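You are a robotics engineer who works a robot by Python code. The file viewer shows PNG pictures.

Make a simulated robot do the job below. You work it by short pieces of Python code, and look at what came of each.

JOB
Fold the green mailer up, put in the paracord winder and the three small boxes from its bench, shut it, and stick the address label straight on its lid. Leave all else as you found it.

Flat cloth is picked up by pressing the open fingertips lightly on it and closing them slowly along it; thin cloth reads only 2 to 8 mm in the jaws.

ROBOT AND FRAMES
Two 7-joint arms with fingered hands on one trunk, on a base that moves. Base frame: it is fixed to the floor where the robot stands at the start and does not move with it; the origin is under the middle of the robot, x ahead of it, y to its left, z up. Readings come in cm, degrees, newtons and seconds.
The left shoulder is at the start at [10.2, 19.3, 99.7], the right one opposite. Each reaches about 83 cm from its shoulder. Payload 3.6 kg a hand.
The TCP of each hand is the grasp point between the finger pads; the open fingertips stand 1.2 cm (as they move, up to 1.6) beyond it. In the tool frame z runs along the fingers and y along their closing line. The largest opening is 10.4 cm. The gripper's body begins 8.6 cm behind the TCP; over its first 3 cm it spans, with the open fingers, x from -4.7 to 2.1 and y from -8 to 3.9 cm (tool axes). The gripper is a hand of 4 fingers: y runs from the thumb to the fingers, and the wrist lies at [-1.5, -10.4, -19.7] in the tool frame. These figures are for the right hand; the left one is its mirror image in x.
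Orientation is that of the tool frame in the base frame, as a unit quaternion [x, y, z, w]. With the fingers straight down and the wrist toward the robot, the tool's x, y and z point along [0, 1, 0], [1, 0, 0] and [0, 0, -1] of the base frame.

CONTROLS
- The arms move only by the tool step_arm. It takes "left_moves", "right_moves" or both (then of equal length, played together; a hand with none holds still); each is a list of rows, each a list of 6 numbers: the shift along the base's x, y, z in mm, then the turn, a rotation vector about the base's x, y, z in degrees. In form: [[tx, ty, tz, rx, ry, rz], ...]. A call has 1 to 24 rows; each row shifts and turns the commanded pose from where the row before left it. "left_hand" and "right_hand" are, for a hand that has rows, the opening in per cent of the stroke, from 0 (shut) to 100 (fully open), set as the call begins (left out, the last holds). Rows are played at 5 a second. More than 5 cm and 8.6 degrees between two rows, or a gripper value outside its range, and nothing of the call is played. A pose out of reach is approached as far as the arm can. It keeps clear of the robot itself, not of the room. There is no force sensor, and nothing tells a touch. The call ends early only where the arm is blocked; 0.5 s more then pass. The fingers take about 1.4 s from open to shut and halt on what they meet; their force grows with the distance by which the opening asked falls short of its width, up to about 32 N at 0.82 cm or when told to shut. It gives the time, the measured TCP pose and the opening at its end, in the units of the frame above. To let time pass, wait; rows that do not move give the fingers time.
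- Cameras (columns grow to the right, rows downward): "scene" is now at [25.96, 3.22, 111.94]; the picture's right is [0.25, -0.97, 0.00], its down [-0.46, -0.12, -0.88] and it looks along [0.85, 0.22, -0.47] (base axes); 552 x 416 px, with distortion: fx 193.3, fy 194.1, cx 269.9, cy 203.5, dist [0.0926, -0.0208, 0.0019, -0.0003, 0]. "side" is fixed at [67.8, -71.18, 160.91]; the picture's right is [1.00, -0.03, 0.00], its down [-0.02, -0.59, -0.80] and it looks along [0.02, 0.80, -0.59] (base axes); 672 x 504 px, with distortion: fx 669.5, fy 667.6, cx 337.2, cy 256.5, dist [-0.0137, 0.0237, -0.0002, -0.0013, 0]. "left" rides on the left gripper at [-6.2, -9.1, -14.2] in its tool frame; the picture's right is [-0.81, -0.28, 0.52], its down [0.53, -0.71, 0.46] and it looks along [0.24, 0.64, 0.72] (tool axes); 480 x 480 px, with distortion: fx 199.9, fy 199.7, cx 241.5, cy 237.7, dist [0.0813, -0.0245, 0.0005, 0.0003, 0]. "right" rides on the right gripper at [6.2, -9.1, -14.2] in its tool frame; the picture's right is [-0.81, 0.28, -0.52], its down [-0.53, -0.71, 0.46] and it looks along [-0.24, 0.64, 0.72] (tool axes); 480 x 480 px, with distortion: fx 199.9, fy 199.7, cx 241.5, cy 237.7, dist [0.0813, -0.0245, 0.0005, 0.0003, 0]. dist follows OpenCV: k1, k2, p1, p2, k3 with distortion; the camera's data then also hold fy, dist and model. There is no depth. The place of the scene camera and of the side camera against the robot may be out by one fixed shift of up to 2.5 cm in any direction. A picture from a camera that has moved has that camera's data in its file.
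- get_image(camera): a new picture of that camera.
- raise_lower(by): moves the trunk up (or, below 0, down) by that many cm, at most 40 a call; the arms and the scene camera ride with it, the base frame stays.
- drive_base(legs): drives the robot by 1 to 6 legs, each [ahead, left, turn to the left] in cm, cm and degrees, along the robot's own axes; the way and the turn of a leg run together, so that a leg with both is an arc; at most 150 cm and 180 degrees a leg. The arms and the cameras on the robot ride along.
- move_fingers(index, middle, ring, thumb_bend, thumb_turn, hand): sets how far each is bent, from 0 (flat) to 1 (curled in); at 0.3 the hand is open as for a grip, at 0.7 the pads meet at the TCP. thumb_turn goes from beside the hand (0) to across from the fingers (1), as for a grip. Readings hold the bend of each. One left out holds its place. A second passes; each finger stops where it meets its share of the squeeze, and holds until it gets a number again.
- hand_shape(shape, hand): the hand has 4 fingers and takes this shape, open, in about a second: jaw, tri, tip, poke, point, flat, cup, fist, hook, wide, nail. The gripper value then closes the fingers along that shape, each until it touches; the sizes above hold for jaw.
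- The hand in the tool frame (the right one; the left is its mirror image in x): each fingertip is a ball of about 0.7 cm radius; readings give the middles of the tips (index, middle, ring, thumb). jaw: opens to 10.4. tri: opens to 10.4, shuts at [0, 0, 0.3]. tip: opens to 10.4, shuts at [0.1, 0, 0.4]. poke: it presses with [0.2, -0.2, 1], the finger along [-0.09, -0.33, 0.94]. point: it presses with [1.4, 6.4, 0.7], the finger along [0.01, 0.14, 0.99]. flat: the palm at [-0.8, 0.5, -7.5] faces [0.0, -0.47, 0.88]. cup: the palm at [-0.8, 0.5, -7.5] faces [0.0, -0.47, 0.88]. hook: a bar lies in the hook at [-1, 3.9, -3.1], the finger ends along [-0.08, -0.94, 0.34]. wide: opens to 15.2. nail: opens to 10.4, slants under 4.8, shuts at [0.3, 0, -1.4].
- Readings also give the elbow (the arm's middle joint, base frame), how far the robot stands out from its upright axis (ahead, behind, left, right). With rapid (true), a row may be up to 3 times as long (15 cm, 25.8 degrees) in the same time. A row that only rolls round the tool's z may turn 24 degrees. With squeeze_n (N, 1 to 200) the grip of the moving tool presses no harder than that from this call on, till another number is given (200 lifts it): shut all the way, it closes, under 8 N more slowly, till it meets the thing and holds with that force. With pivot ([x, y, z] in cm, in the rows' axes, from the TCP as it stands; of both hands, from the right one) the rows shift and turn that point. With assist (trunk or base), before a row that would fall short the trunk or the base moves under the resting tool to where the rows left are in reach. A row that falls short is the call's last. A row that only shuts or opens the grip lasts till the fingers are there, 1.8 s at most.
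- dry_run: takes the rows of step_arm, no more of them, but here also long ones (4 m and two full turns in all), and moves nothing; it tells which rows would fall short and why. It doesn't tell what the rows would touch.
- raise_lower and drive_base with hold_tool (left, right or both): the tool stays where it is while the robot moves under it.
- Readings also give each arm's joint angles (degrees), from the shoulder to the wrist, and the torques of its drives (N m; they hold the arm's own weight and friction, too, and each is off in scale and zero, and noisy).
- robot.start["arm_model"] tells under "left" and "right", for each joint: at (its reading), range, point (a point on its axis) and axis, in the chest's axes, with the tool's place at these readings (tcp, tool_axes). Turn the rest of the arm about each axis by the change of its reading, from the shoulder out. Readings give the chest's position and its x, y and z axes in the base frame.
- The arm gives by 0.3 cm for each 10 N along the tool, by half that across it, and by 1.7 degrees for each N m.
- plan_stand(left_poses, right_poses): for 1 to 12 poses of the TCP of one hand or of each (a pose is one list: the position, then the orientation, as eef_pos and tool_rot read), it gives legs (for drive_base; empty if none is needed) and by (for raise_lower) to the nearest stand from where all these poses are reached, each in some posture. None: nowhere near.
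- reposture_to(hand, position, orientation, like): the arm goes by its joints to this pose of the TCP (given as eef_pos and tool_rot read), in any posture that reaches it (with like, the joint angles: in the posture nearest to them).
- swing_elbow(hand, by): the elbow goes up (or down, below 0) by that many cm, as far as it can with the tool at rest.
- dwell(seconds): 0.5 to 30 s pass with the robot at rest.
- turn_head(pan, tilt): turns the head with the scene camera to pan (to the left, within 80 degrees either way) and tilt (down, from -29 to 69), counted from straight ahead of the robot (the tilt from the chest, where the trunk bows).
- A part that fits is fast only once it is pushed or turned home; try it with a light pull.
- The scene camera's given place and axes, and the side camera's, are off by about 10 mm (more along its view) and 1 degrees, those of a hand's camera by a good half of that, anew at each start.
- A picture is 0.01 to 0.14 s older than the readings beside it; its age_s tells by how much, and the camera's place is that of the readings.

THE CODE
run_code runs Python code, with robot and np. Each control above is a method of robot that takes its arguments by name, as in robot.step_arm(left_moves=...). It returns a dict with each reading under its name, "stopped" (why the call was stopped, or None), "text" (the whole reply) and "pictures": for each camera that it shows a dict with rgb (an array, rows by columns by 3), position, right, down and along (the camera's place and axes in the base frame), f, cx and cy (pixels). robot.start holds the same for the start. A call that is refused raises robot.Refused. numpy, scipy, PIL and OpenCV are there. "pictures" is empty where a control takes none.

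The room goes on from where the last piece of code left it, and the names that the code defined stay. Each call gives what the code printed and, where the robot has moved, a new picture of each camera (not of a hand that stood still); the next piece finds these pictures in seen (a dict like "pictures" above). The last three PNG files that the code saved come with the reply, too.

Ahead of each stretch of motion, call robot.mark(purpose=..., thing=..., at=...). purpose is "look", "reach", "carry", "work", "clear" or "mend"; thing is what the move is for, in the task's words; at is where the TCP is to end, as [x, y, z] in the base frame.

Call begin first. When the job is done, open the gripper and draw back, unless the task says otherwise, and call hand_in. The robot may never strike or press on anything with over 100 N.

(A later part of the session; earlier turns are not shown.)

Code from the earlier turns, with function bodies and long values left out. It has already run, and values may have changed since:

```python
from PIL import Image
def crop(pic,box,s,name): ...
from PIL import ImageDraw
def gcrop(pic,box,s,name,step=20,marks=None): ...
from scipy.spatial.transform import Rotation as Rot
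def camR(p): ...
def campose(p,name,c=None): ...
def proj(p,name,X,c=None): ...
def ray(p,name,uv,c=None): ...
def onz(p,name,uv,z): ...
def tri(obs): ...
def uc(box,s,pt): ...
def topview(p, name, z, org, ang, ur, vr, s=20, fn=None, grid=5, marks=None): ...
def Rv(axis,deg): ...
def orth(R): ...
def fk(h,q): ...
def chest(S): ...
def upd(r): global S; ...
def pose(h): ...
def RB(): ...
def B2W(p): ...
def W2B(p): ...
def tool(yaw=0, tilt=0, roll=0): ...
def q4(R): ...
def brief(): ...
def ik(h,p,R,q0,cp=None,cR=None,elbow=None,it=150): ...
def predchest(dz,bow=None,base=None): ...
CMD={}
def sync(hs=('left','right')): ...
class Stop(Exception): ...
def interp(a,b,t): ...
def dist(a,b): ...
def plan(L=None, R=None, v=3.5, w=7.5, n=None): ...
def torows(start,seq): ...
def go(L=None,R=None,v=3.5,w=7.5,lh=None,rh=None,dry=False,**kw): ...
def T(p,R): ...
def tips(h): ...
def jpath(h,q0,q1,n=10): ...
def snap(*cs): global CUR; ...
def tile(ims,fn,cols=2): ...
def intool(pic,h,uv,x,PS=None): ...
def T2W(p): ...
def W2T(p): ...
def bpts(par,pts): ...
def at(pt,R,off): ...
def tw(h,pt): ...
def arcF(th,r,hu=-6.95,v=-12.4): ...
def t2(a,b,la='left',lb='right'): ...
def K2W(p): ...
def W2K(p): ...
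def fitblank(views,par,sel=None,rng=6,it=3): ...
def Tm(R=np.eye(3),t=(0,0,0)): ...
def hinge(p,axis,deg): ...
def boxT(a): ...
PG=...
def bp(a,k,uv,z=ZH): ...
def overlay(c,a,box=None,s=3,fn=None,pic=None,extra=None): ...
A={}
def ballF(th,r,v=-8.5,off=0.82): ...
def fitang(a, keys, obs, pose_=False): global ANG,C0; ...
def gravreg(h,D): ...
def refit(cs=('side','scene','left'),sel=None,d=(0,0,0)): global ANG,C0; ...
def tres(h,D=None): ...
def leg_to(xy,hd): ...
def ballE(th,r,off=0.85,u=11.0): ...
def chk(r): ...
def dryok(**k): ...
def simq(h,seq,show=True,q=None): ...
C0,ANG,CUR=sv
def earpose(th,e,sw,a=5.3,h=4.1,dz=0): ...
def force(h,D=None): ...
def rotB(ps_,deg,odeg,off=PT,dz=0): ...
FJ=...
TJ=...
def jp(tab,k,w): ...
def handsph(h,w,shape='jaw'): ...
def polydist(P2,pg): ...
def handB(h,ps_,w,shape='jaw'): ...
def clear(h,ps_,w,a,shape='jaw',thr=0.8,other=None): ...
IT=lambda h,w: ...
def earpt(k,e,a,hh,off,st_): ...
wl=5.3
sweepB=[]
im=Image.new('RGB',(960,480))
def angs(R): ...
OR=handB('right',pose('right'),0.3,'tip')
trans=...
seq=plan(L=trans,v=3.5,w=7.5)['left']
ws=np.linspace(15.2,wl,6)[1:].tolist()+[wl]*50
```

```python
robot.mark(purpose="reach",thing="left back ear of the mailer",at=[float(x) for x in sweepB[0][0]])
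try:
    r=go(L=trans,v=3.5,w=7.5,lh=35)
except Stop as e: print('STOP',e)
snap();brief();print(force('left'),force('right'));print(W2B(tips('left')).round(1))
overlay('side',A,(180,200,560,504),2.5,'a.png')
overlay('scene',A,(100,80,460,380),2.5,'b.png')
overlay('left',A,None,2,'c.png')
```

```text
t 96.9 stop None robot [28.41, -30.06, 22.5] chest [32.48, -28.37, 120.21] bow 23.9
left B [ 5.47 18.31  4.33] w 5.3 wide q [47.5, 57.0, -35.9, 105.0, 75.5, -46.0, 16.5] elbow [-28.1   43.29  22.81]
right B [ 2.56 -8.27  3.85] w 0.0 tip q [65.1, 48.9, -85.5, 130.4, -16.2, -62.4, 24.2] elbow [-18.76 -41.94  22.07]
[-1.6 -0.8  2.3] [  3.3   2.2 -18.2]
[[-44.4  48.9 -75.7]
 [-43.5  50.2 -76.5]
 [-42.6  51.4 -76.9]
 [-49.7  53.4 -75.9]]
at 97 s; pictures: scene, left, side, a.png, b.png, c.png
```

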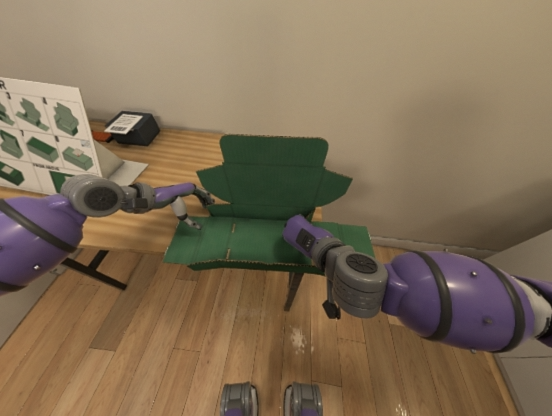

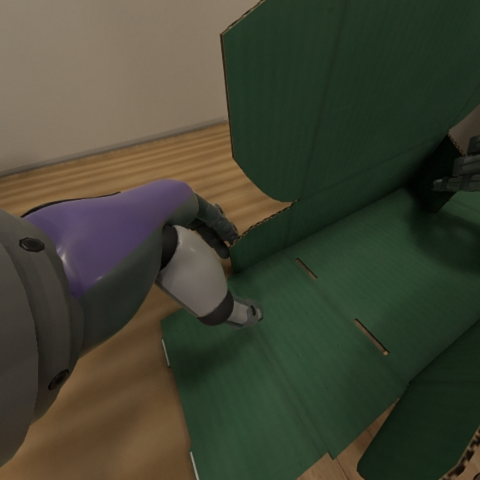

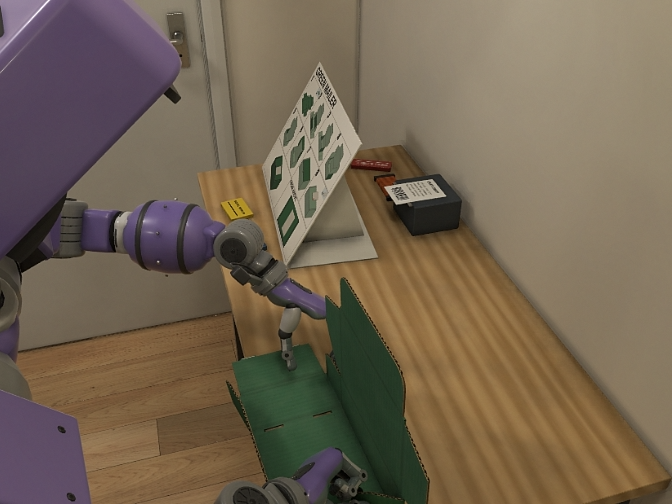

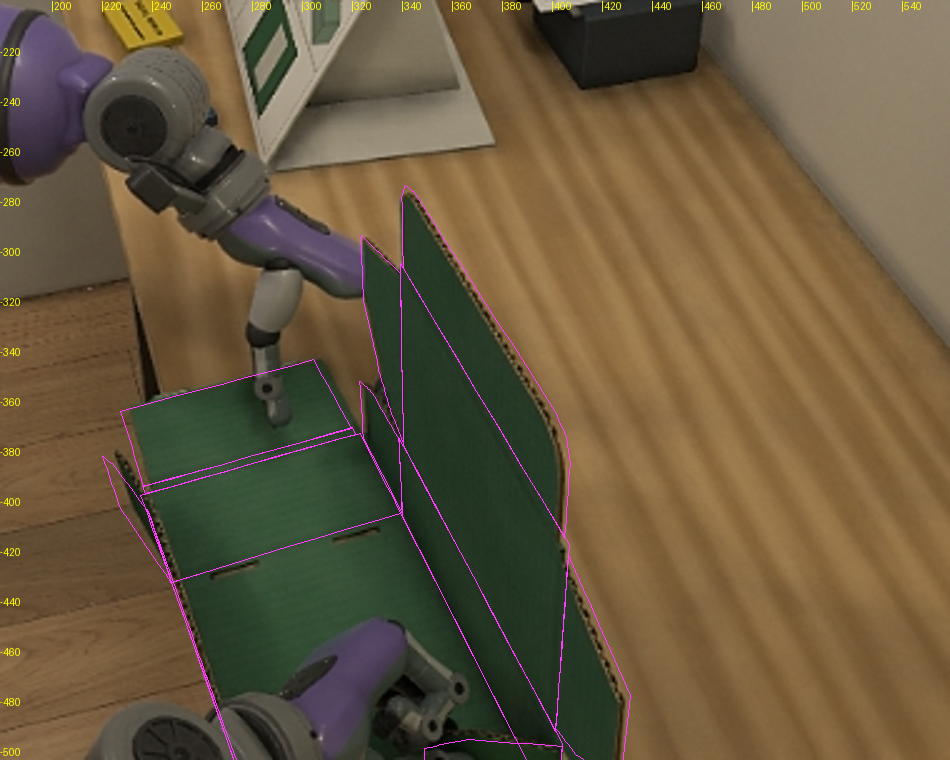

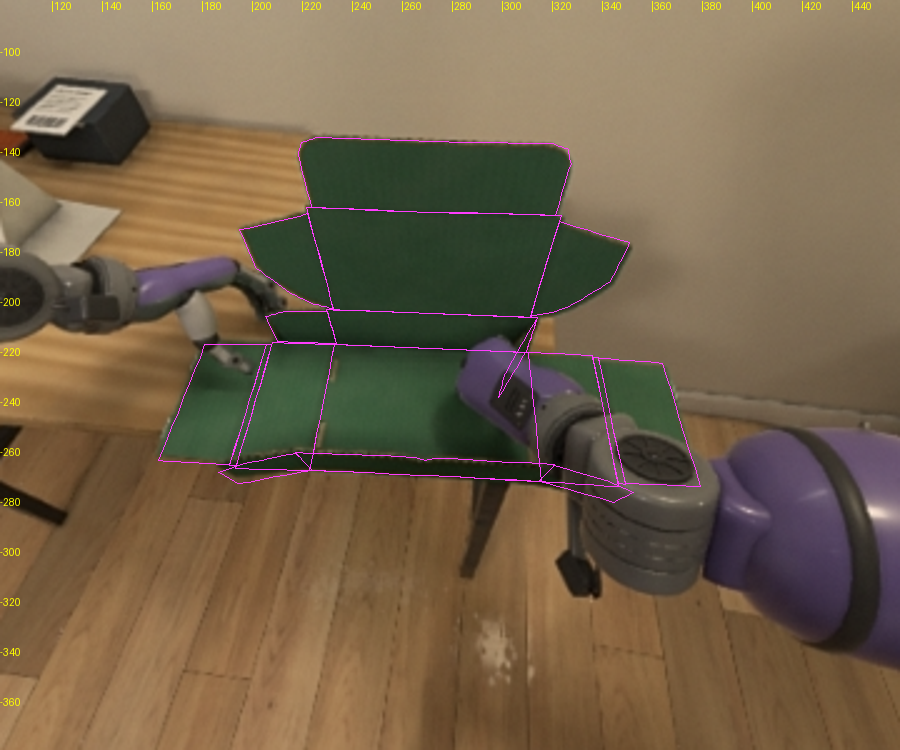

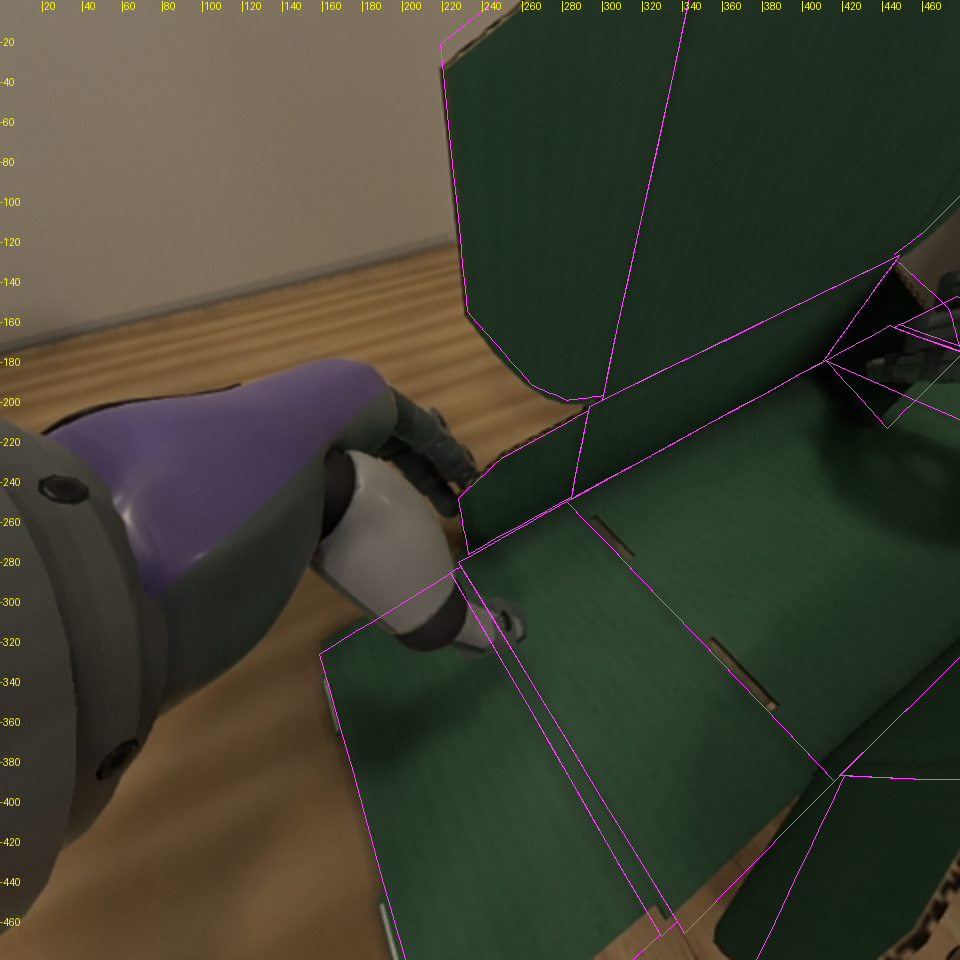

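```python
for ps in sweepB:
    tip=W2B(ps[0]+ps[1]@IT('left',wl));e=np.degrees(np.arctan2(7.0-tip[0],tip[1]-11.2))%360;rr=np.hypot(7.0-tip[0],tip[1]-11.2)
    e=(e+np.degrees(np.arcsin(0.85/rr)))%360
    a=dict(A,eBL=e if e<300 else 0);print(round(e),round(rr,1),clear('left',ps,wl,a,'jaw',0.6,OR))
robot.mark(purpose="work",thing="left back ear of the mailer",at=[float(x) for x in sweepB[-1][0]])
try:
    r=go(L=sweepB[1:],v=2.6,w=7.5)
except Stop as e: print('STOP',e)
snap();brief();print(force('left'),force('right'))
A['eBL']=172
overlay('side',A,(180,200,560,504),2.5,'a.png')
overlay('scene',A,(100,80,460,380),2.5,'b.png')
overlay('left',A,None,2,'c.png')
```

```text
351 5.9 
14 5.6 idxtip/eBL:-0.2 midtip/eBL:0.5 idx/eBL:0.6
39 5.2 idxtip/eBL:-0.2 idx/eBL:0.5
64 5.1 idxtip/eBL:-0.1 idx/eBL:0.1
88 5.0 idx/eBL:-0.3 idxtip/eBL:-0.2
115 5.1 idx/eBL:-0.3 idxtip/eBL:-0.3
140 5.1 idx/eBL:-0.2 idxtip/eBL:-0.1 mid/eBL:0.4 midtip/eBL:0.5
161 5.2 idx/eBL:-0.1 idxtip/eBL:-0.0 mid/eBL:0.2 midtip/eBL:0.3
176 5.2 mid/eBL:-0.0 idx/eBL:-0.0 midtip/eBL:0.0 idxtip/eBL:0.0 ring/eBL:0.1 ringtip/eBL:0.1 ring/B:0.2 mid/B:0.2 ringtip/B:0.2 midtip/B:0.2 idx/B:0.3 ring/lid:0.3 idxtip/B:0.4 mid/lid:0.4 idx/lid:0.5
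t 100.2 stop None robot [28.42, -30.06, 22.5] chest [32.51, -28.37, 120.25] bow 23.8
left B [2.3  6.94 3.44] w 5.24 wide q [29.9, 27.5, -42.0, 128.3, -15.6, -70.0, 46.8] elbow [-32.14  30.53  11.29]
right B [ 2.91 -8.33  3.93] w 0.0 tip q [65.1, 48.8, -85.3, 129.9, -16.1, -62.3, 24.2] elbow [-18.76 -41.94  22.07]
[-6.3  1.2  9.3] [ -3.1   3.7 -17.1]
at 100 s; pictures: scene, right, left, side, a.png, b.png, c.png
```

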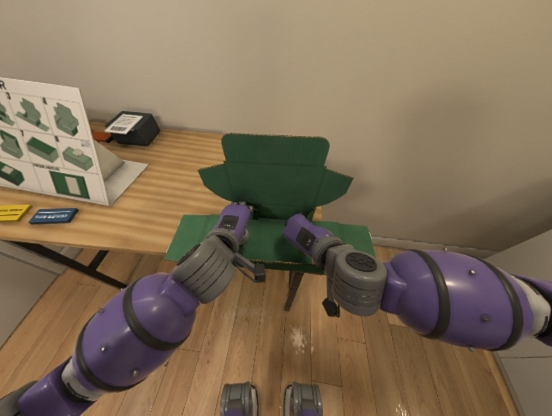

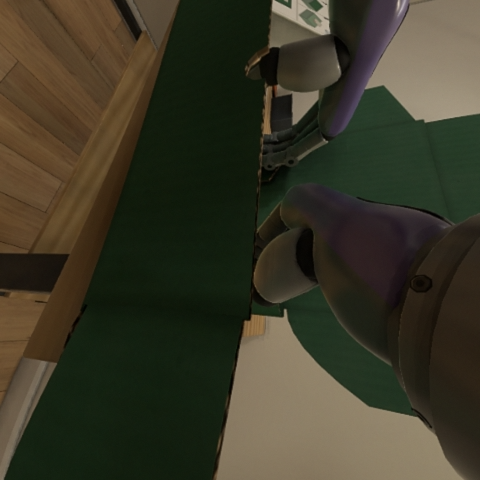

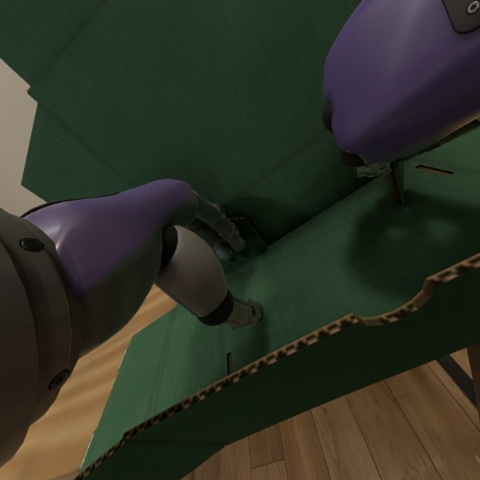

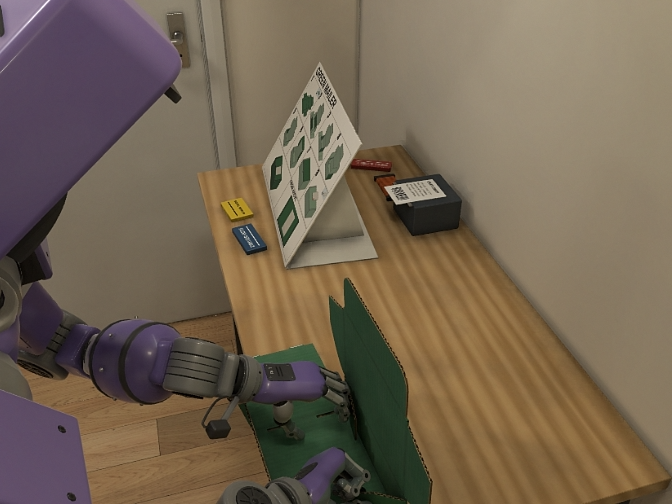

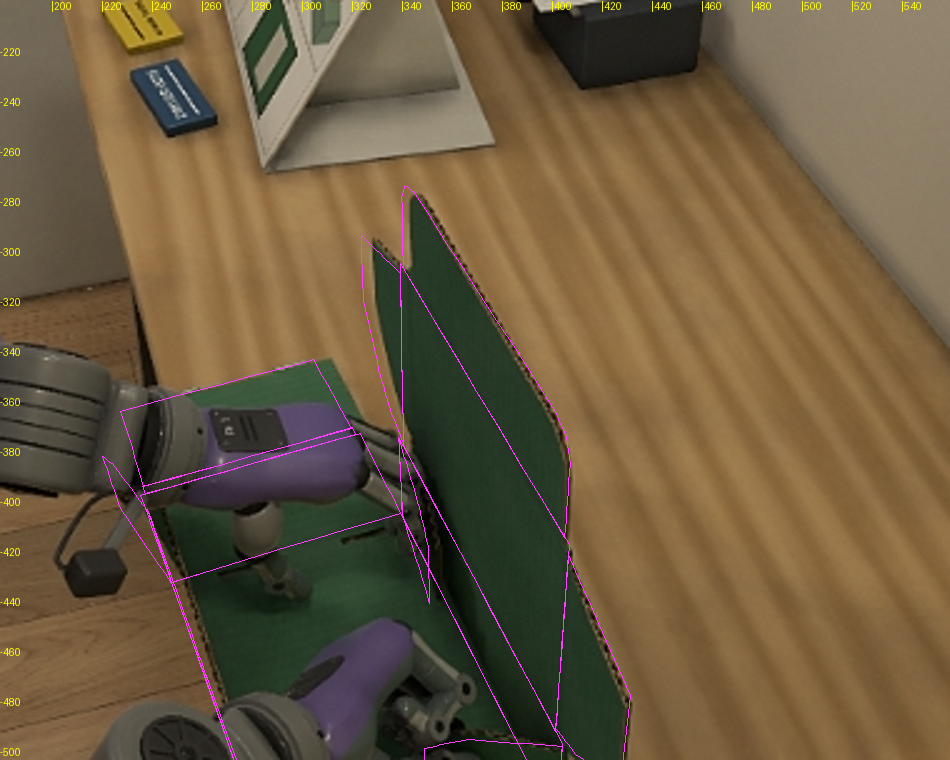

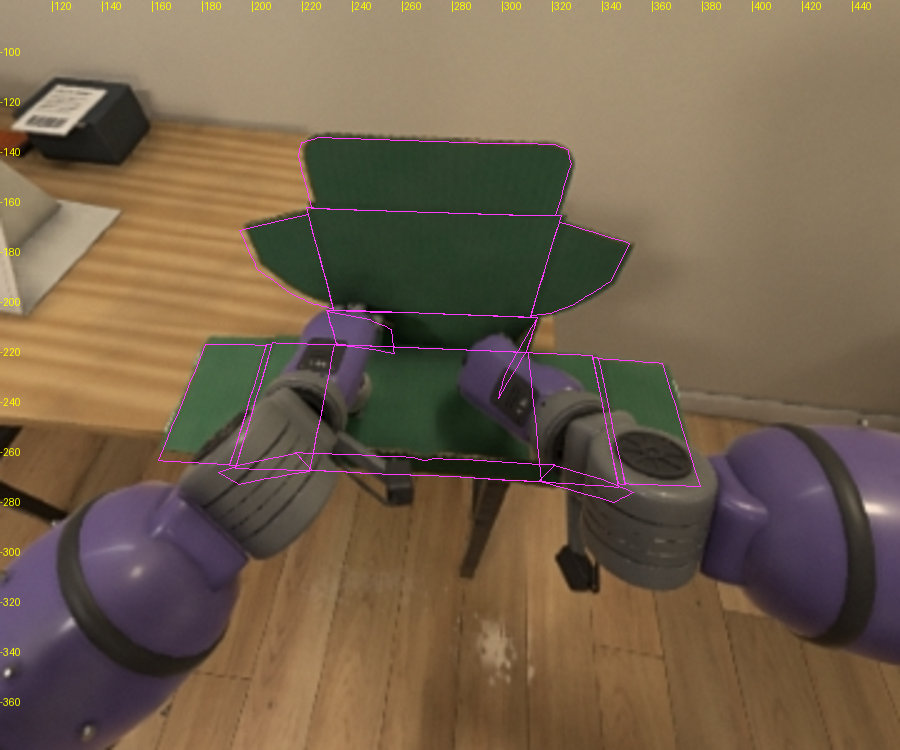

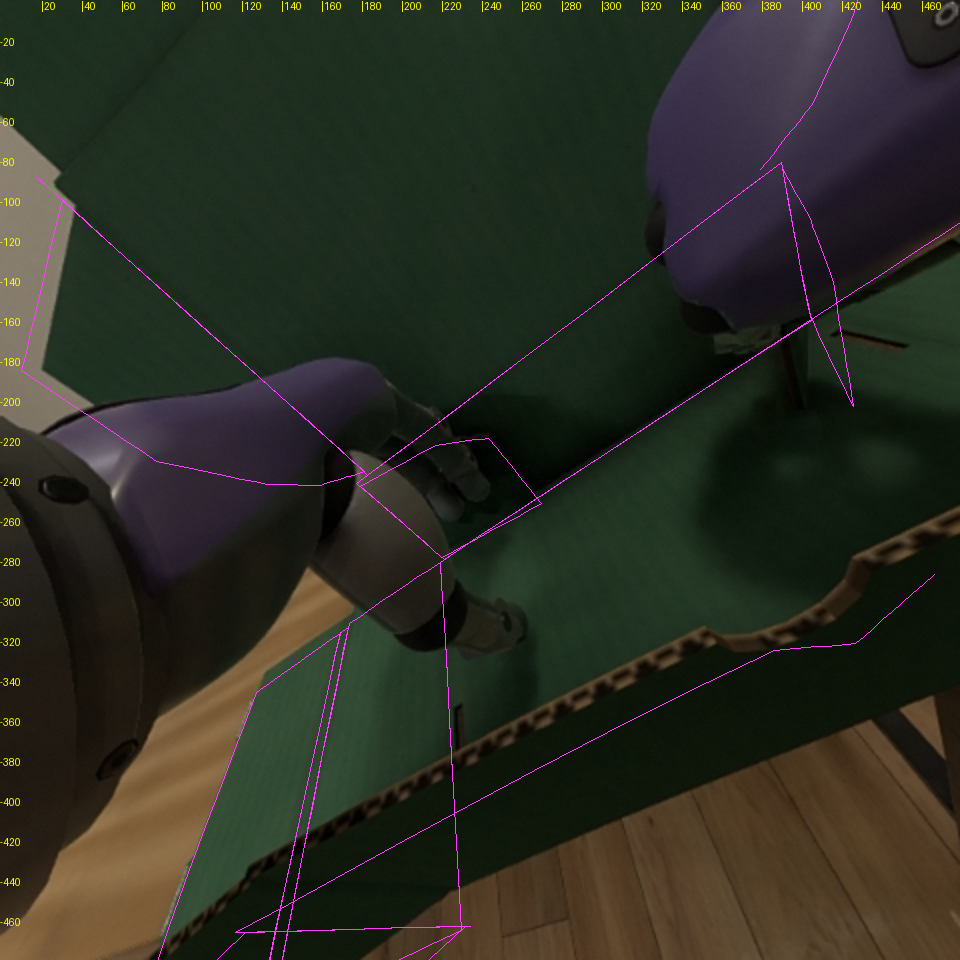

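```python
def bright(c,box,s,fn=None,g=0.55,pic=None):
    pic=pic or CUR[c]
    im=Image.fromarray((255*(pic['rgb']/255.)**g).astype(np.uint8)).crop(box);im=im.resize((int(im.width*s),int(im.height*s)),Image.BICUBIC);d=ImageDraw.Draw(im)
    st=10 if s>=4 else 20
    for x in range((box[0]//st+1)*st,box[2],st): d.text(((x+0.5-box[0])*s-2,0),'|%d'%x,fill=(255,255,0))
    for y in range((box[1]//st+1)*st,box[3],st): d.text((0,(y+0.5-box[1])*s-5),'-%d'%y,fill=(255,255,0))
    if fn: im.save(fn)
    return im
bright('left',(160,150,340,330),5,'a.png');bright('side',(230,260,450,504),4,'b.png',0.8);bright('scene',(150,120,390,290),4,'c.png',0.7)
```

```text
at 100 s; pictures: a.png, b.png, c.png
```

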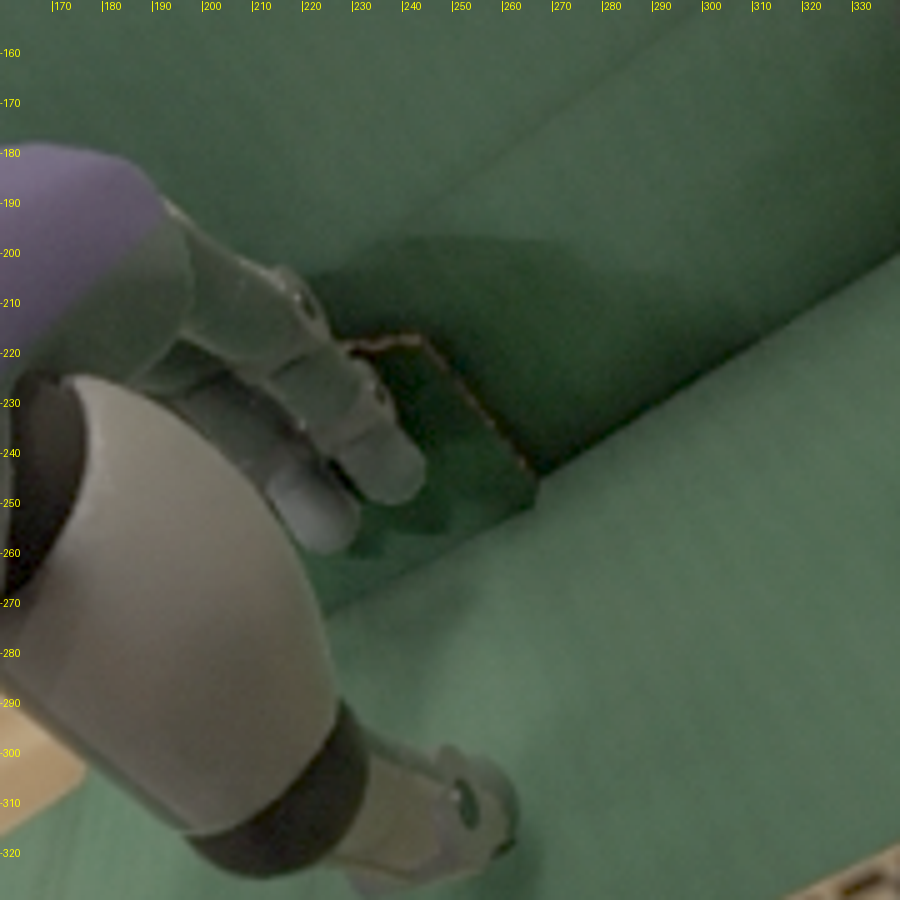

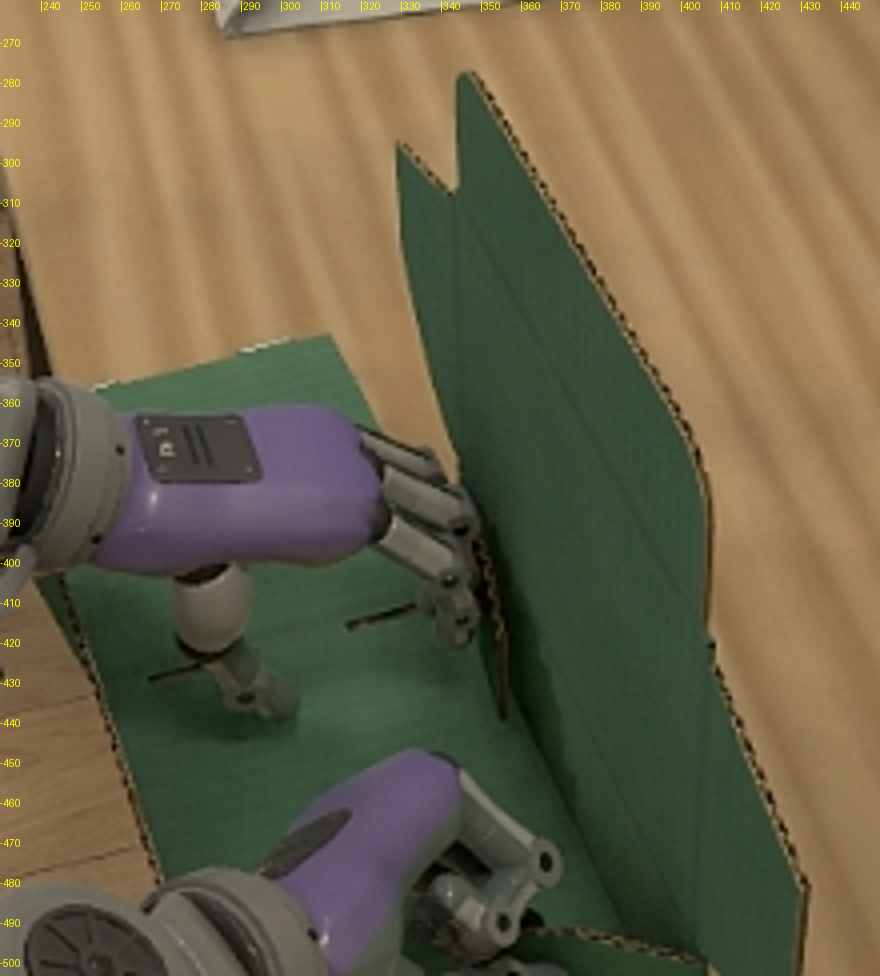

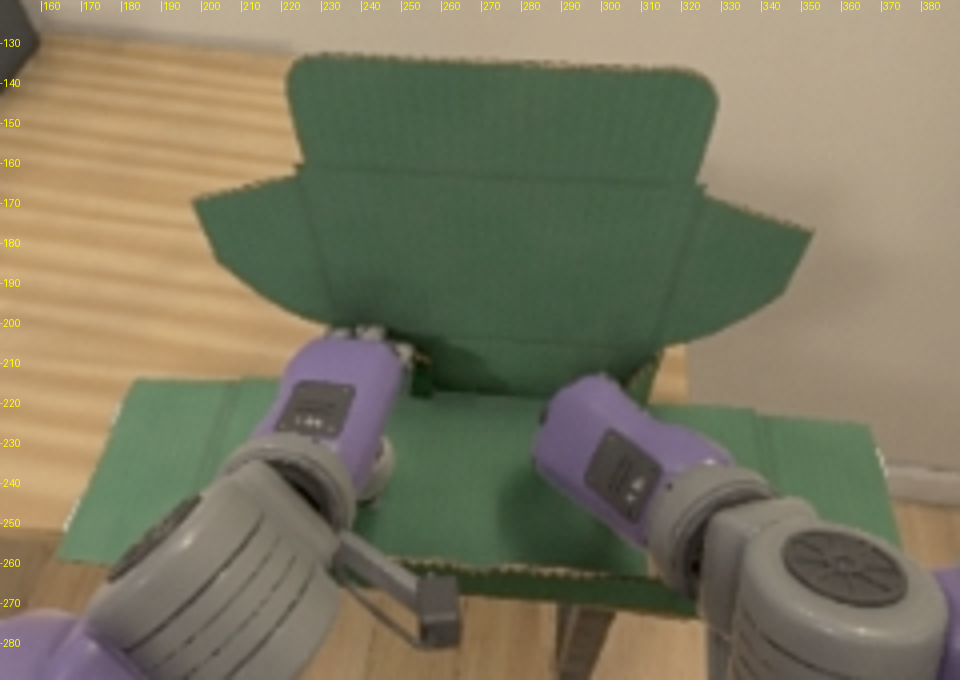

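```python
print(PG['iL'],PG['iR'])
bs=(230,260,450,504);bc=(150,120,390,290);bl=(160,150,340,330)
obs=[('side','iL',(6.8,26.55),uc(bs,4,(331,333))),('side','wL',(26.1,16.8),uc(bs,4,(398,145))),
('side','base',(2.6,10.9),uc(bs,4,(347,626))),('side','base',(-5.1,10.9),uc(bs,4,(149,679))),
('scene','iL',(6.8,26.55),uc(bc,4,(135,379))),('scene','iL',(-6.8,26.55),uc(bc,4,(57,559))),('scene','iR',(6.8,-26.55),uc(bc,4,(868,425))),
('scene','wL',(26.1,16.8),uc(bc,4,(192,200))),('scene','wR',(26.1,-16.8),uc(bc,4,(815,231))),
('left','eBL',(12.8,18.2),uc(bl,5,(421,337))),('left','eBL',(7.6,18.2),uc(bl,5,(536,505))),('side','eBL',(7.6,18.2),uc(bs,4,(503,720))),
('left','base',((7.1,0),(7.1,5)),uc(bl,5,(800,312)))]
fitang(A,['B','eBL'],obs,True);print(C0,ANG,W2K(C0))
print(tips('left').round(1),tips('right').round(1))
overlay('left',A,None,2,'c.png');overlay('side',A,(180,200,560,504),2.5,'a.png')
```

```text
[(-7.05, 19.5), (-6.8, 26.55), (6.8, 26.55), (7.05, 19.5)] [(-7.05, -19.5), (-6.8, -26.55), (6.8, -26.55), (7.05, -19.5)]
{'B': np.float64(92.7), 'eBL': np.float64(171.3)} [ 67.25 -14.13  18.25] res [-1.  -0.6 -0.5 -2.8  0.4 -1.1  1.6 -0.9 -0.1 -0.   0.1 -0.  -1.4 -0.3 -0.8 -0.  -1.4  0.1  0.3  0.   3.4 -1.5 -0.5  0.9  1.8]
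[ 67.25 -14.13  79.95] 18.252108823362626 [ 6.17 13.63  0.05]
[[ 4.9  6.2  4.1]
 [ 4.9  7.9  4.1]
 [ 5.   9.4  4.5]
 [-1.6  7.1  2. ]] [[ 3.4 -7.6  3.6]
 [-0.9 -7.5  8.5]
 [-0.5 -8.1 10.3]
 [ 2.9 -8.6  4.2]]
at 100 s; pictures: c.png, a.png
```

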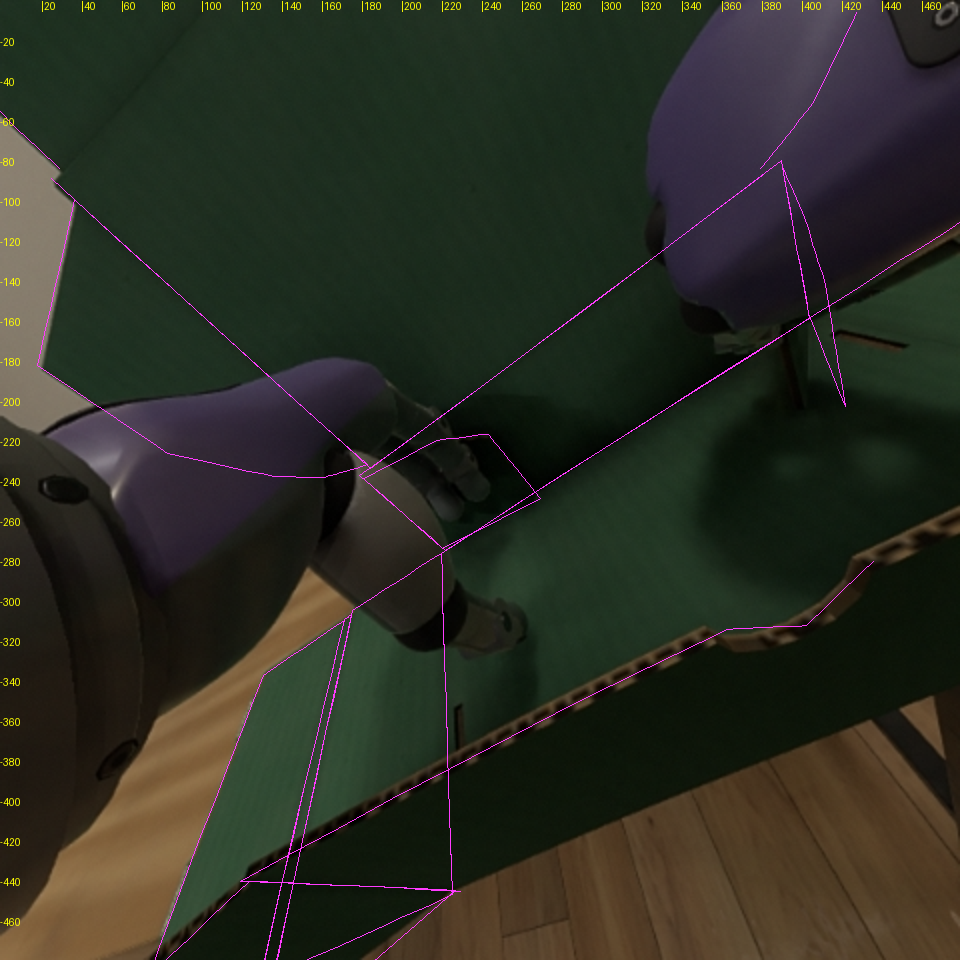

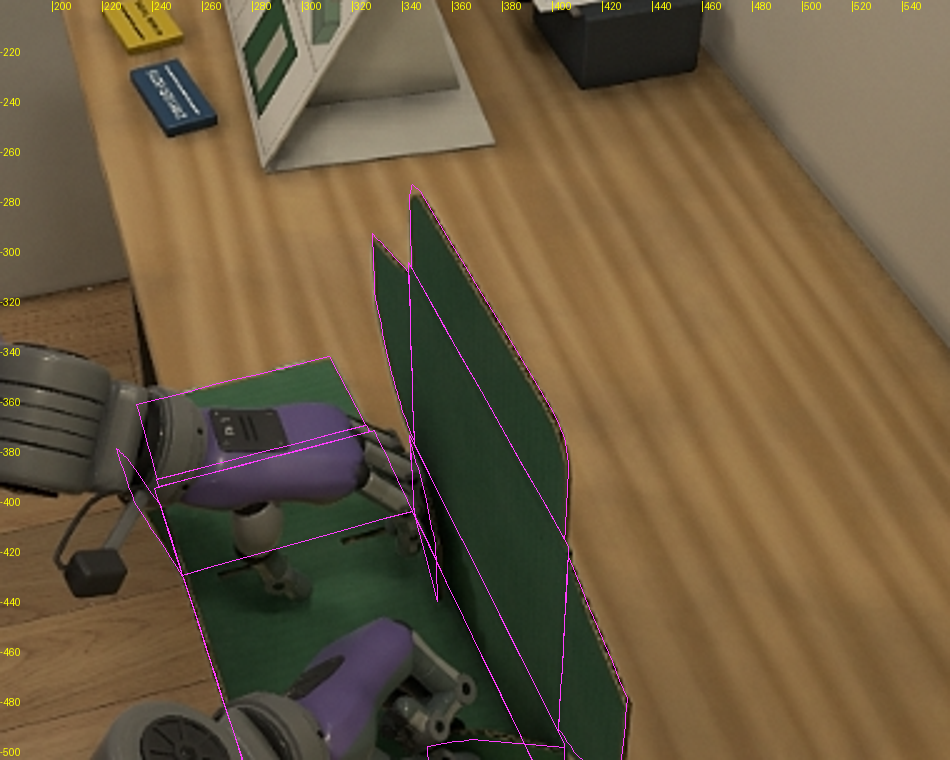

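```python
print(robot.start['arm_model']['left'].keys() if isinstance(robot.start['arm_model']['left'],dict) else type(robot.start['arm_model']['left']))
try: print([j['range'] for j in robot.start['arm_model']['left']['joints']])
except Exception as e: print(robot.start['arm_model']['left'])
OR=handB('right',pose('right'),0.3,'tip')
print('cmd right',W2B(CMD['right'][0]),angs(CMD['right'][1]),'meas',W2B(pose('right')[0]),angs(pose('right')[1]))
def earpose(h,k,e,a,hh,w,ang,st_,off=0.87):
    p,b=earpt(k,e,a,hh,off,st_);return at(p,tool(*ang),IT(h,w)),b
backB=[]
for e,an in ((158,(-9,18,0)),(138,(-18,15,0)),(116,(-26,11,0)),(96,(-30,7,-4)),(80,(-28,5,-10))):
    ps,b=earpose('left','eBL',e,5.0,4.0,wl,an,A);backB.append(ps);print(e,W2B(ps[0]).round(1),clear('left',ps,wl,dict(b,eBL=max(e,91)),'jaw',0.6,OR))
A2=dict(A,eBL=91)
sweepF=[]
for e,an,F_ in ((-22,(-15,4,-28),83),(5,(-15,4,-26),85),(30,(-14,3,-22),88),(55,(-13,2,-18),89),(80,(-11,0,-14),89),(105,(-8,0,-9),88),(128,(-4,0,-5),87),(148,(0,0,-2),86)):
    ps,b=earpose('left','eFL',e,4.9,3.9,wl,an,dict(A2,F=F_));sweepF.append(ps);b['eFL']=max(e,-12)
    print(e,W2B(ps[0]).round(1),'th',W2B(ps[0]+ps[1]@np.r_[0,jp(TJ,'tip',wl)]).round(1),clear('left',ps,wl,b,'jaw',0.7,OR))
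_=simq('left',backB+sweepF)
```

```text
dict_keys(['at', 'range', 'point', 'axis', 'slides', 'tcp', 'tool_axes'])
{'at': [48.97, 96.48, 44.89, 115.68, 103.67, -104.04, 31.19], 'range': [[-66.0, 170.0], [-23.0, 147.0], [-147.0, 147.0], [2.0, 144.0], [-164.0, 164.0], [-115.0, 115.0], [-172.0, 172.0]], 'point': [[2.0, 12.46, 0.0], [2.0, 19.26, 0.0], [1.2, 28.56, 0.69], [-0.84, 50.03, 5.21], [-1.34, 47.91, 14.63], [-1.74, 38.07, 31.56], [3.57, 38.07, 30.14]], 'axis': [[0.0, -1.0, 0.0], [0.6565, 0.0, 0.7544], [0.0851, -0.9936, -0.074], [0.9943, 0.0799, 0.0703], [0.0208, 0.5023, -0.8644], [-0.1335, -0.8555, -0.5003], [-0.9663, 0.0001, 0.2576]], 'slides': [False, False, False, False, False, False, False], 'tcp': [18.64, 36.57, 22.47], 'tool_axes': [[0.0001, 1.0, -0.0001], [0.7872, 0.0, 0.6167], [0.6167, -0.0001, -0.7872]]}
cmd right [ 2.36 -8.41  2.95] [ 61.3   7.3 -44.1] meas [ 2.65 -8.35  3.93] [ 59.4   8.9 -45.3]
158 [1.3 7.9 3.3] idx/eBL:-0.3 idxtip/eBL:-0.3 mid/eBL:0.1 midtip/eBL:0.1 ring/eBL:0.5 ringtip/eBL:0.6
138 [0.1 9.6 3.4] idx/eBL:-0.4 idxtip/eBL:-0.3 mid/eBL:0.3 midtip/eBL:0.4
116 [-0.5 11.8  3.6] idx/eBL:-0.4 idxtip/eBL:-0.3
96 [-0.6 13.7  3.8] idx/eBL:-0.3 idxtip/eBL:-0.2
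80 [-0.4 15.1  3.9] 
-22 [-13.7  17.    3.5] th [-17.1  17.7   3.1] mid/eFL:-0.8 midtip/eFL:-0.7 idx/eFL:-0.5 idxtip/eFL:-0.1 ringtip/eFL:-0.1 ring/eFL:0.2
5 [-11.3  17.7   3.8] th [-14.7  18.4   3.4] idx/eFL:-0.9 mid/eFL:-0.8 idxtip/eFL:-0.8 midtip/eFL:-0.8 ringtip/eFL:0.4
30 [-8.9 17.4  4. ] th [-12.4  18.1   3.7] idx/eFL:-0.5 idxtip/eFL:-0.5 mid/eFL:-0.0 midtip/eFL:0.0
55 [-7.  16.2  4.1] th [-10.5  16.9   3.8] idx/eFL:-0.2 idxtip/eFL:-0.2
80 [-5.9 14.2  4.3] th [-9.3 14.9  4.1] idx/eFL:0.0 idxtip/eFL:0.0
105 [-5.7 11.9  4.5] th [-9.2 12.3  4.3] idxtip/eFL:0.0 idx/eFL:0.2
128 [-6.5  9.7  4.6] th [-10.    9.9   4.4] idxtip/eFL:0.0 idx/eFL:0.4
148 [-7.7  8.   4.6] th [-11.2   8.    4.4] idxtip/eFL:0.0 idx/eFL:0.6
[ 31.  34. -41. 129.  -7. -65.  44.] 0.0 el [-33.  33.  13.] wr [-14.  12.  19.]
[ 33.  43. -40. 131.   8. -59.  39.] 0.0 el [-33.  37.  16.] wr [-14.  16.  20.]
[ 38.  52. -41. 130.  23. -54.  31.] 0.0 el [-32.  40.  19.] wr [-12.  19.  21.]
[ 42.  57. -41. 126.  40. -50.  23.] 0.0 el [-31.  42.  22.] wr [-10.  23.  22.]
[ 43.  59. -40. 122.  51. -48.  21.] 0.0 el [-31.  43.  23.] wr [-9. 25. 22.]
[ 22.  89. -48. 136.   6. -14.  88.] 0.01 el [-37.  48.  37.] wr [-22.  30.  20.]
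[ 29.  87. -49. 134.  24. -16.  70.] 0.0 el [-37.  48.  36.] wr [-20.  30.  20.]
[ 35.  82. -50. 134.  33. -26.  61.] 0.0 el [-36.  47.  33.] wr [-18.  28.  21.]
[ 40.  76. -50. 135.  34. -38.  59.] 0.0 el [-35.  47.  30.] wr [-16.  26.  22.]
[ 45.  67. -51. 136.  32. -52.  59.] 0.0 el [-33.  45.  27.] wr [-15.  22.  23.]
[ 47.  58. -53. 139.  23. -68.  62.] 0.0 el [-30.  43.  23.] wr [-15.  18.  24.]
[ 48.  50. -57. 141.  15. -83.  66.] 0.0 el [-29.  40.  20.] wr [-17.  14.  24.]
[ 48.  43. -61. 142.   7. -94.  68.] 0.0 el [-28.  37.  17.] wr [-18.  10.  24.]
at 100 s; pictures: none, as the robot has not moved
```

```python
sweepF=[]
for e,an,F_ in ((-32,(-15,12,-30),83),(0,(-15,12,-28),85),(28,(-14,12,-24),88),(55,(-12,12,-20),89),(80,(-9,12,-15),89),(105,(-5,12,-11),86),(125,(-2,12,-8),84),(140,(0,12,-6),84)):
    ps,b=earpose('left','eFL',e,4.9,4.0,wl,an,dict(A2,F=F_));sweepF.append(ps);b['eFL']=max(e,-12)
    print(e,W2B(ps[0]).round(1),'th',W2B(ps[0]+ps[1]@np.r_[0,jp(TJ,'tip',wl)]).round(1),clear('left',ps,wl,b,'jaw',0.7,OR))
pinchF=T((-7.3,6.9,4.0),tool(0,8,-5))
print('pinch',clear('left',pinchF,0.7,dict(A2,F=90,eFL=176),'jaw',0.7,OR))
hop=[T((-2.5,17.8,4.8),tool(-25,6,-16)),T((-7.5,20.6,5.6),tool(-20,9,-25)),T((-12.3,20.6,5.0),tool(-16,11,-29)),T((-14.6,18.6,3.9),tool(-15,12,-30))]
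seq=plan(L=backB+hop+sweepF[:1],v=3.5,w=7.5)['left']
for i,ps in enumerate(seq[5:]): print(i,W2B(ps[0]).round(1),clear('left',ps,wl,A2,'jaw',0.9,OR))
_=simq('left',backB+hop+sweepF+[pinchF])
dryok(L=backB+hop+sweepF+[pinchF])
```

```text
-32 [-14.4  16.2   3.1] th [-17.8  16.6   2.3] mid/eFL:-0.2 ring/eFL:-0.0 ringtip/eFL:0.0 midtip/eFL:0.2 idx/eFL:0.5
0 [-11.8  17.4   3.5] th [-15.2  17.9   2.6] mid/eFL:-0.8 midtip/eFL:-0.8 idx/eFL:-0.8 idxtip/eFL:-0.7 ringtip/eFL:0.2
28 [-9.1 17.2  3.6] th [-12.5  17.7   2.8] idx/eFL:-0.3 idxtip/eFL:-0.2 mid/eFL:0.1 midtip/eFL:0.2
55 [-7.1 15.9  3.7] th [-10.5  16.3   2.8] idxtip/eFL:0.0 idx/eFL:0.0
80 [-6.  13.9  3.7] th [-9.4 14.2  2.8] idxtip/eFL:0.0 idx/eFL:0.2
105 [-6.  11.6  4. ] th [-9.4 11.7  3.1] idxtip/eFL:0.0 idx/eFL:0.3
125 [-6.6  9.7  4.2] th [-10.    9.7   3.2] idxtip/eFL:0.0 idx/eFL:0.4
140 [-7.3  8.5  4.1] th [-10.7   8.4   3.2] idxtip/eFL:0.0 idx/eFL:0.4
pinch idxtip/eFL:0.0 thtip/F:0.1 midtip/eFL:0.1 ringtip/eFL:0.2 ringtip/F:0.3 idxtip/F:0.3 midtip/F:0.3 thtip/eFL:0.4 idx/eFL:0.7
0 [-0.6 13.7  3.8] idx/eBL:-0.7 idxtip/eBL:-0.6 mid/eBL:0.8 midtip/eBL:0.8
1 [-0.4 15.1  3.9] idx/eBL:0.9
2 [-1.4 16.4  4.3] 
3 [-2.5 17.8  4.8] 
4 [-5.  19.2  5.2] 
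5 [-7.5 20.6  5.6] 
6 [-9.9 20.6  5.3] 
7 [-12.3  20.6   5. ] idxtip/eFL:0.5
8 [-14.6  18.6   3.9] idx/eFL:0.5 idxtip/eFL:0.6 mid/eFL:0.8 midtip/eFL:0.9
9 [-14.4  16.2   3.1] mid/eFL:-0.2 ring/eFL:-0.0 ringtip/eFL:0.0 midtip/eFL:0.2 idx/eFL:0.5 idxtip/eFL:0.8
[ 31.  34. -41. 129.  -7. -65.  44.] 0.0 el [-33.  33.  13.] wr [-14.  12.  19.]
[ 33.  43. -40. 131.   8. -59.  39.] 0.0 el [-33.  37.  16.] wr [-14.  16.  20.]
[ 38.  52. -41. 130.  23. -54.  31.] 0.0 el [-32.  40.  19.] wr [-12.  19.  21.]
[ 42.  57. -41. 126.  40. -50.  23.] 0.0 el [-31.  42.  22.] wr [-10.  23.  22.]
[ 43.  59. -40. 122.  51. -48.  21.] 0.0 el [-31.  43.  23.] wr [-9. 25. 22.]
[ 37.  69. -37. 124.  60. -37.  21.] 0.0 el [-34.  46.  28.] wr [-11.  29.  22.]
[ 29.  88. -43. 127.  63.  -9.  31.] 0.0 el [-37.  48.  37.] wr [-17.  34.  21.]
[ 15.  97. -45. 132. 106.  13. -11.] 0.01 el [-37.  48.  41.] wr [-23.  34.  19.]
[ 11.  94. -47. 135. 111.  19. -21.] 0.0 el [-37.  48.  39.] wr [-26.  32.  18.]
[ 14.  88. -48. 136. 130.  18. -43.] 0.0 el [-38.  48.  36.] wr [-26.  29.  17.]
[ 19.  88. -48. 134. 144.  15. -54.] 0.0 el [-38.  48.  36.] wr [-23.  30.  18.]
[ 52.  85. -77. 134. 163.  20. -73.] 0.02 el [-36.  48.  35.] wr [-21.  29.  19.]
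[  96.   78. -120.  135.  163.   32.  -69.] 0.01 el [-31.  47.  35.] wr [-20.  26.  19.]
[ 111.   66. -138.  138.  163.   49.  -62.] 0.0 el [-25.  45.  36.] wr [-19.  22.  20.]
[ 115.   51. -146.  141.  163.   68.  -52.] 0.74 el [-18.  41.  37.] wr [-20.  18.  20.]
[  72.   58. -101.  143.  163.   76.  -80.] 1.63 el [-25.  42.  26.] wr [-22.  14.  19.]
[  19.   36.  -43.  143.  163.   76. -124.] 0.85 el [-39.  33.  13.] wr [-22.  11.  20.]
[   3.   -2.  -22.  142.  163.   76. -168.] 0.84 el [-46.  14.  10.] wr [-21.   9.  22.]
dry 23 every row is in reach
left fingertips at the last pose, as now bent (base frame): [[61.4, -9.5, 84.0], [60.8, -7.9, 83.8], [60.4, -6.3, 84.1], [54.8, -11.1, 83.1]]
at 100 s; pictures: scene, side
```

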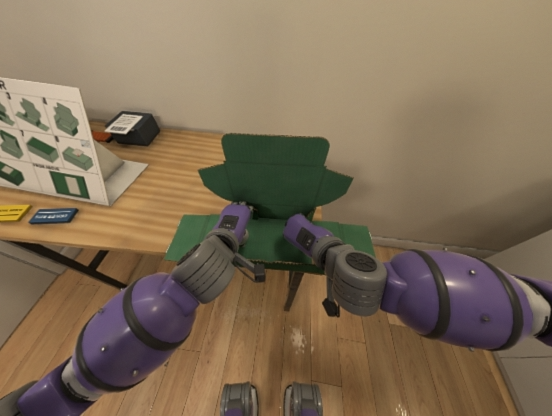

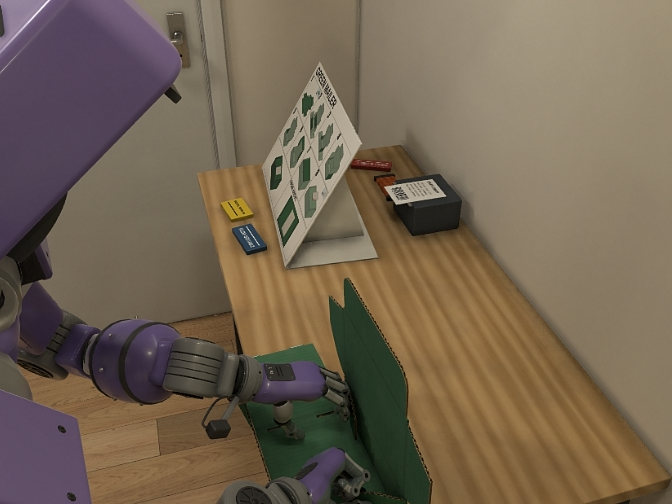

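```python
def mkF(y0,t0,r0,show=False):
    sw=[]
    es=(-36,-2,28,55,80,105,125,140);fs=(83,85,88,89,89,86,84,84)
    for i,(e,F_) in enumerate(zip(es,fs)):
        s=np.interp(e,[-36,0,55,105,140],[0,0.05,0.3,0.7,1]);an=np.array([y0,t0,r0])*(1-s)+np.array([-3,12,-8])*s
        ps,b=earpose('left','eFL',e,4.9,4.0,wl,an,dict(A2,F=F_));sw.append(ps);b['eFL']=max(e,-12)
        if show: print(e,W2B(ps[0]).round(1),'th',W2B(ps[0]+ps[1]@np.r_[0,jp(TJ,'tip',wl)]).round(1),clear('left',ps,wl,b,'jaw',0.7,OR))
    an0=np.array([y0,t0,r0]);anb=np.array([-28,5,-10])
    hp=[at(p,tool(*(anb*(1-s)+an0*s)),IT('left',wl)) for p,s in (((0.3,16.2,4.9),0.25),((-4.5,19.2,5.6),0.6),((-9.3,20.0,5.2),0.9),((-12.2,18.2,4.3),1))]
    return hp,sw
for y0,t0,r0 in ((-15,0,-28),(-15,-8,-28),(-25,0,-20),(-25,-8,-20),(-30,0,-10),(-20,-10,-15),(-10,-12,-30),(-35,5,-10)):
    hp,sw=mkF(y0,t0,r0);seq=plan(L=backB+hp+sw+[pinchF],v=2,w=5)['left'];Q=np.array(simq('left',seq,show=False))
    print((y0,t0,r0),'q2max',Q[:,1].max().round(),'q4max',Q[:,3].max().round(),'q6max',Q[:,5].max().round(),'maxstep',np.abs(np.diff(Q,axis=0)).max().round(),'end',Q[-1].round())
```

```text
(-15, 0, -28) q2max 96.0 q4max 143.0 q6max -8.0 maxstep 17.0 end [ 46.  44. -66. 142.  -6. -87.  74.]
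(-15, -8, -28) q2max 94.0 q4max 143.0 q6max -18.0 maxstep 10.0 end [ 30.  37. -49. 142.  -8. -85.  58.]
(-25, 0, -20) q2max 95.0 q4max 143.0 q6max -14.0 maxstep 11.0 end [ 31.  38. -51. 142.  -8. -85.  60.]
(-25, -8, -20) q2max 91.0 q4max 143.0 q6max -29.0 maxstep 11.0 end [ 28.  35. -48. 142.  -9. -85.  56.]
(-30, 0, -10) q2max 94.0 q4max 143.0 q6max -22.0 maxstep 9.0 end [ 31.  37. -51. 142.  -8. -85.  60.]
(-20, -10, -15) q2max 90.0 q4max 143.0 q6max -36.0 maxstep 10.0 end [ 30.  37. -50. 142.  -8. -85.  58.]
(-10, -12, -30) q2max 94.0 q4max 143.0 q6max -20.0 maxstep 11.0 end [ 30.  37. -50. 142.  -8. -85.  59.]
(-35, 5, -10) q2max 96.0 q4max 143.0 q6max -13.0 maxstep 12.0 end [ 34.  39. -54. 142.  -8. -86.  63.]
at 100 s; pictures: none, as the robot has not moved
```

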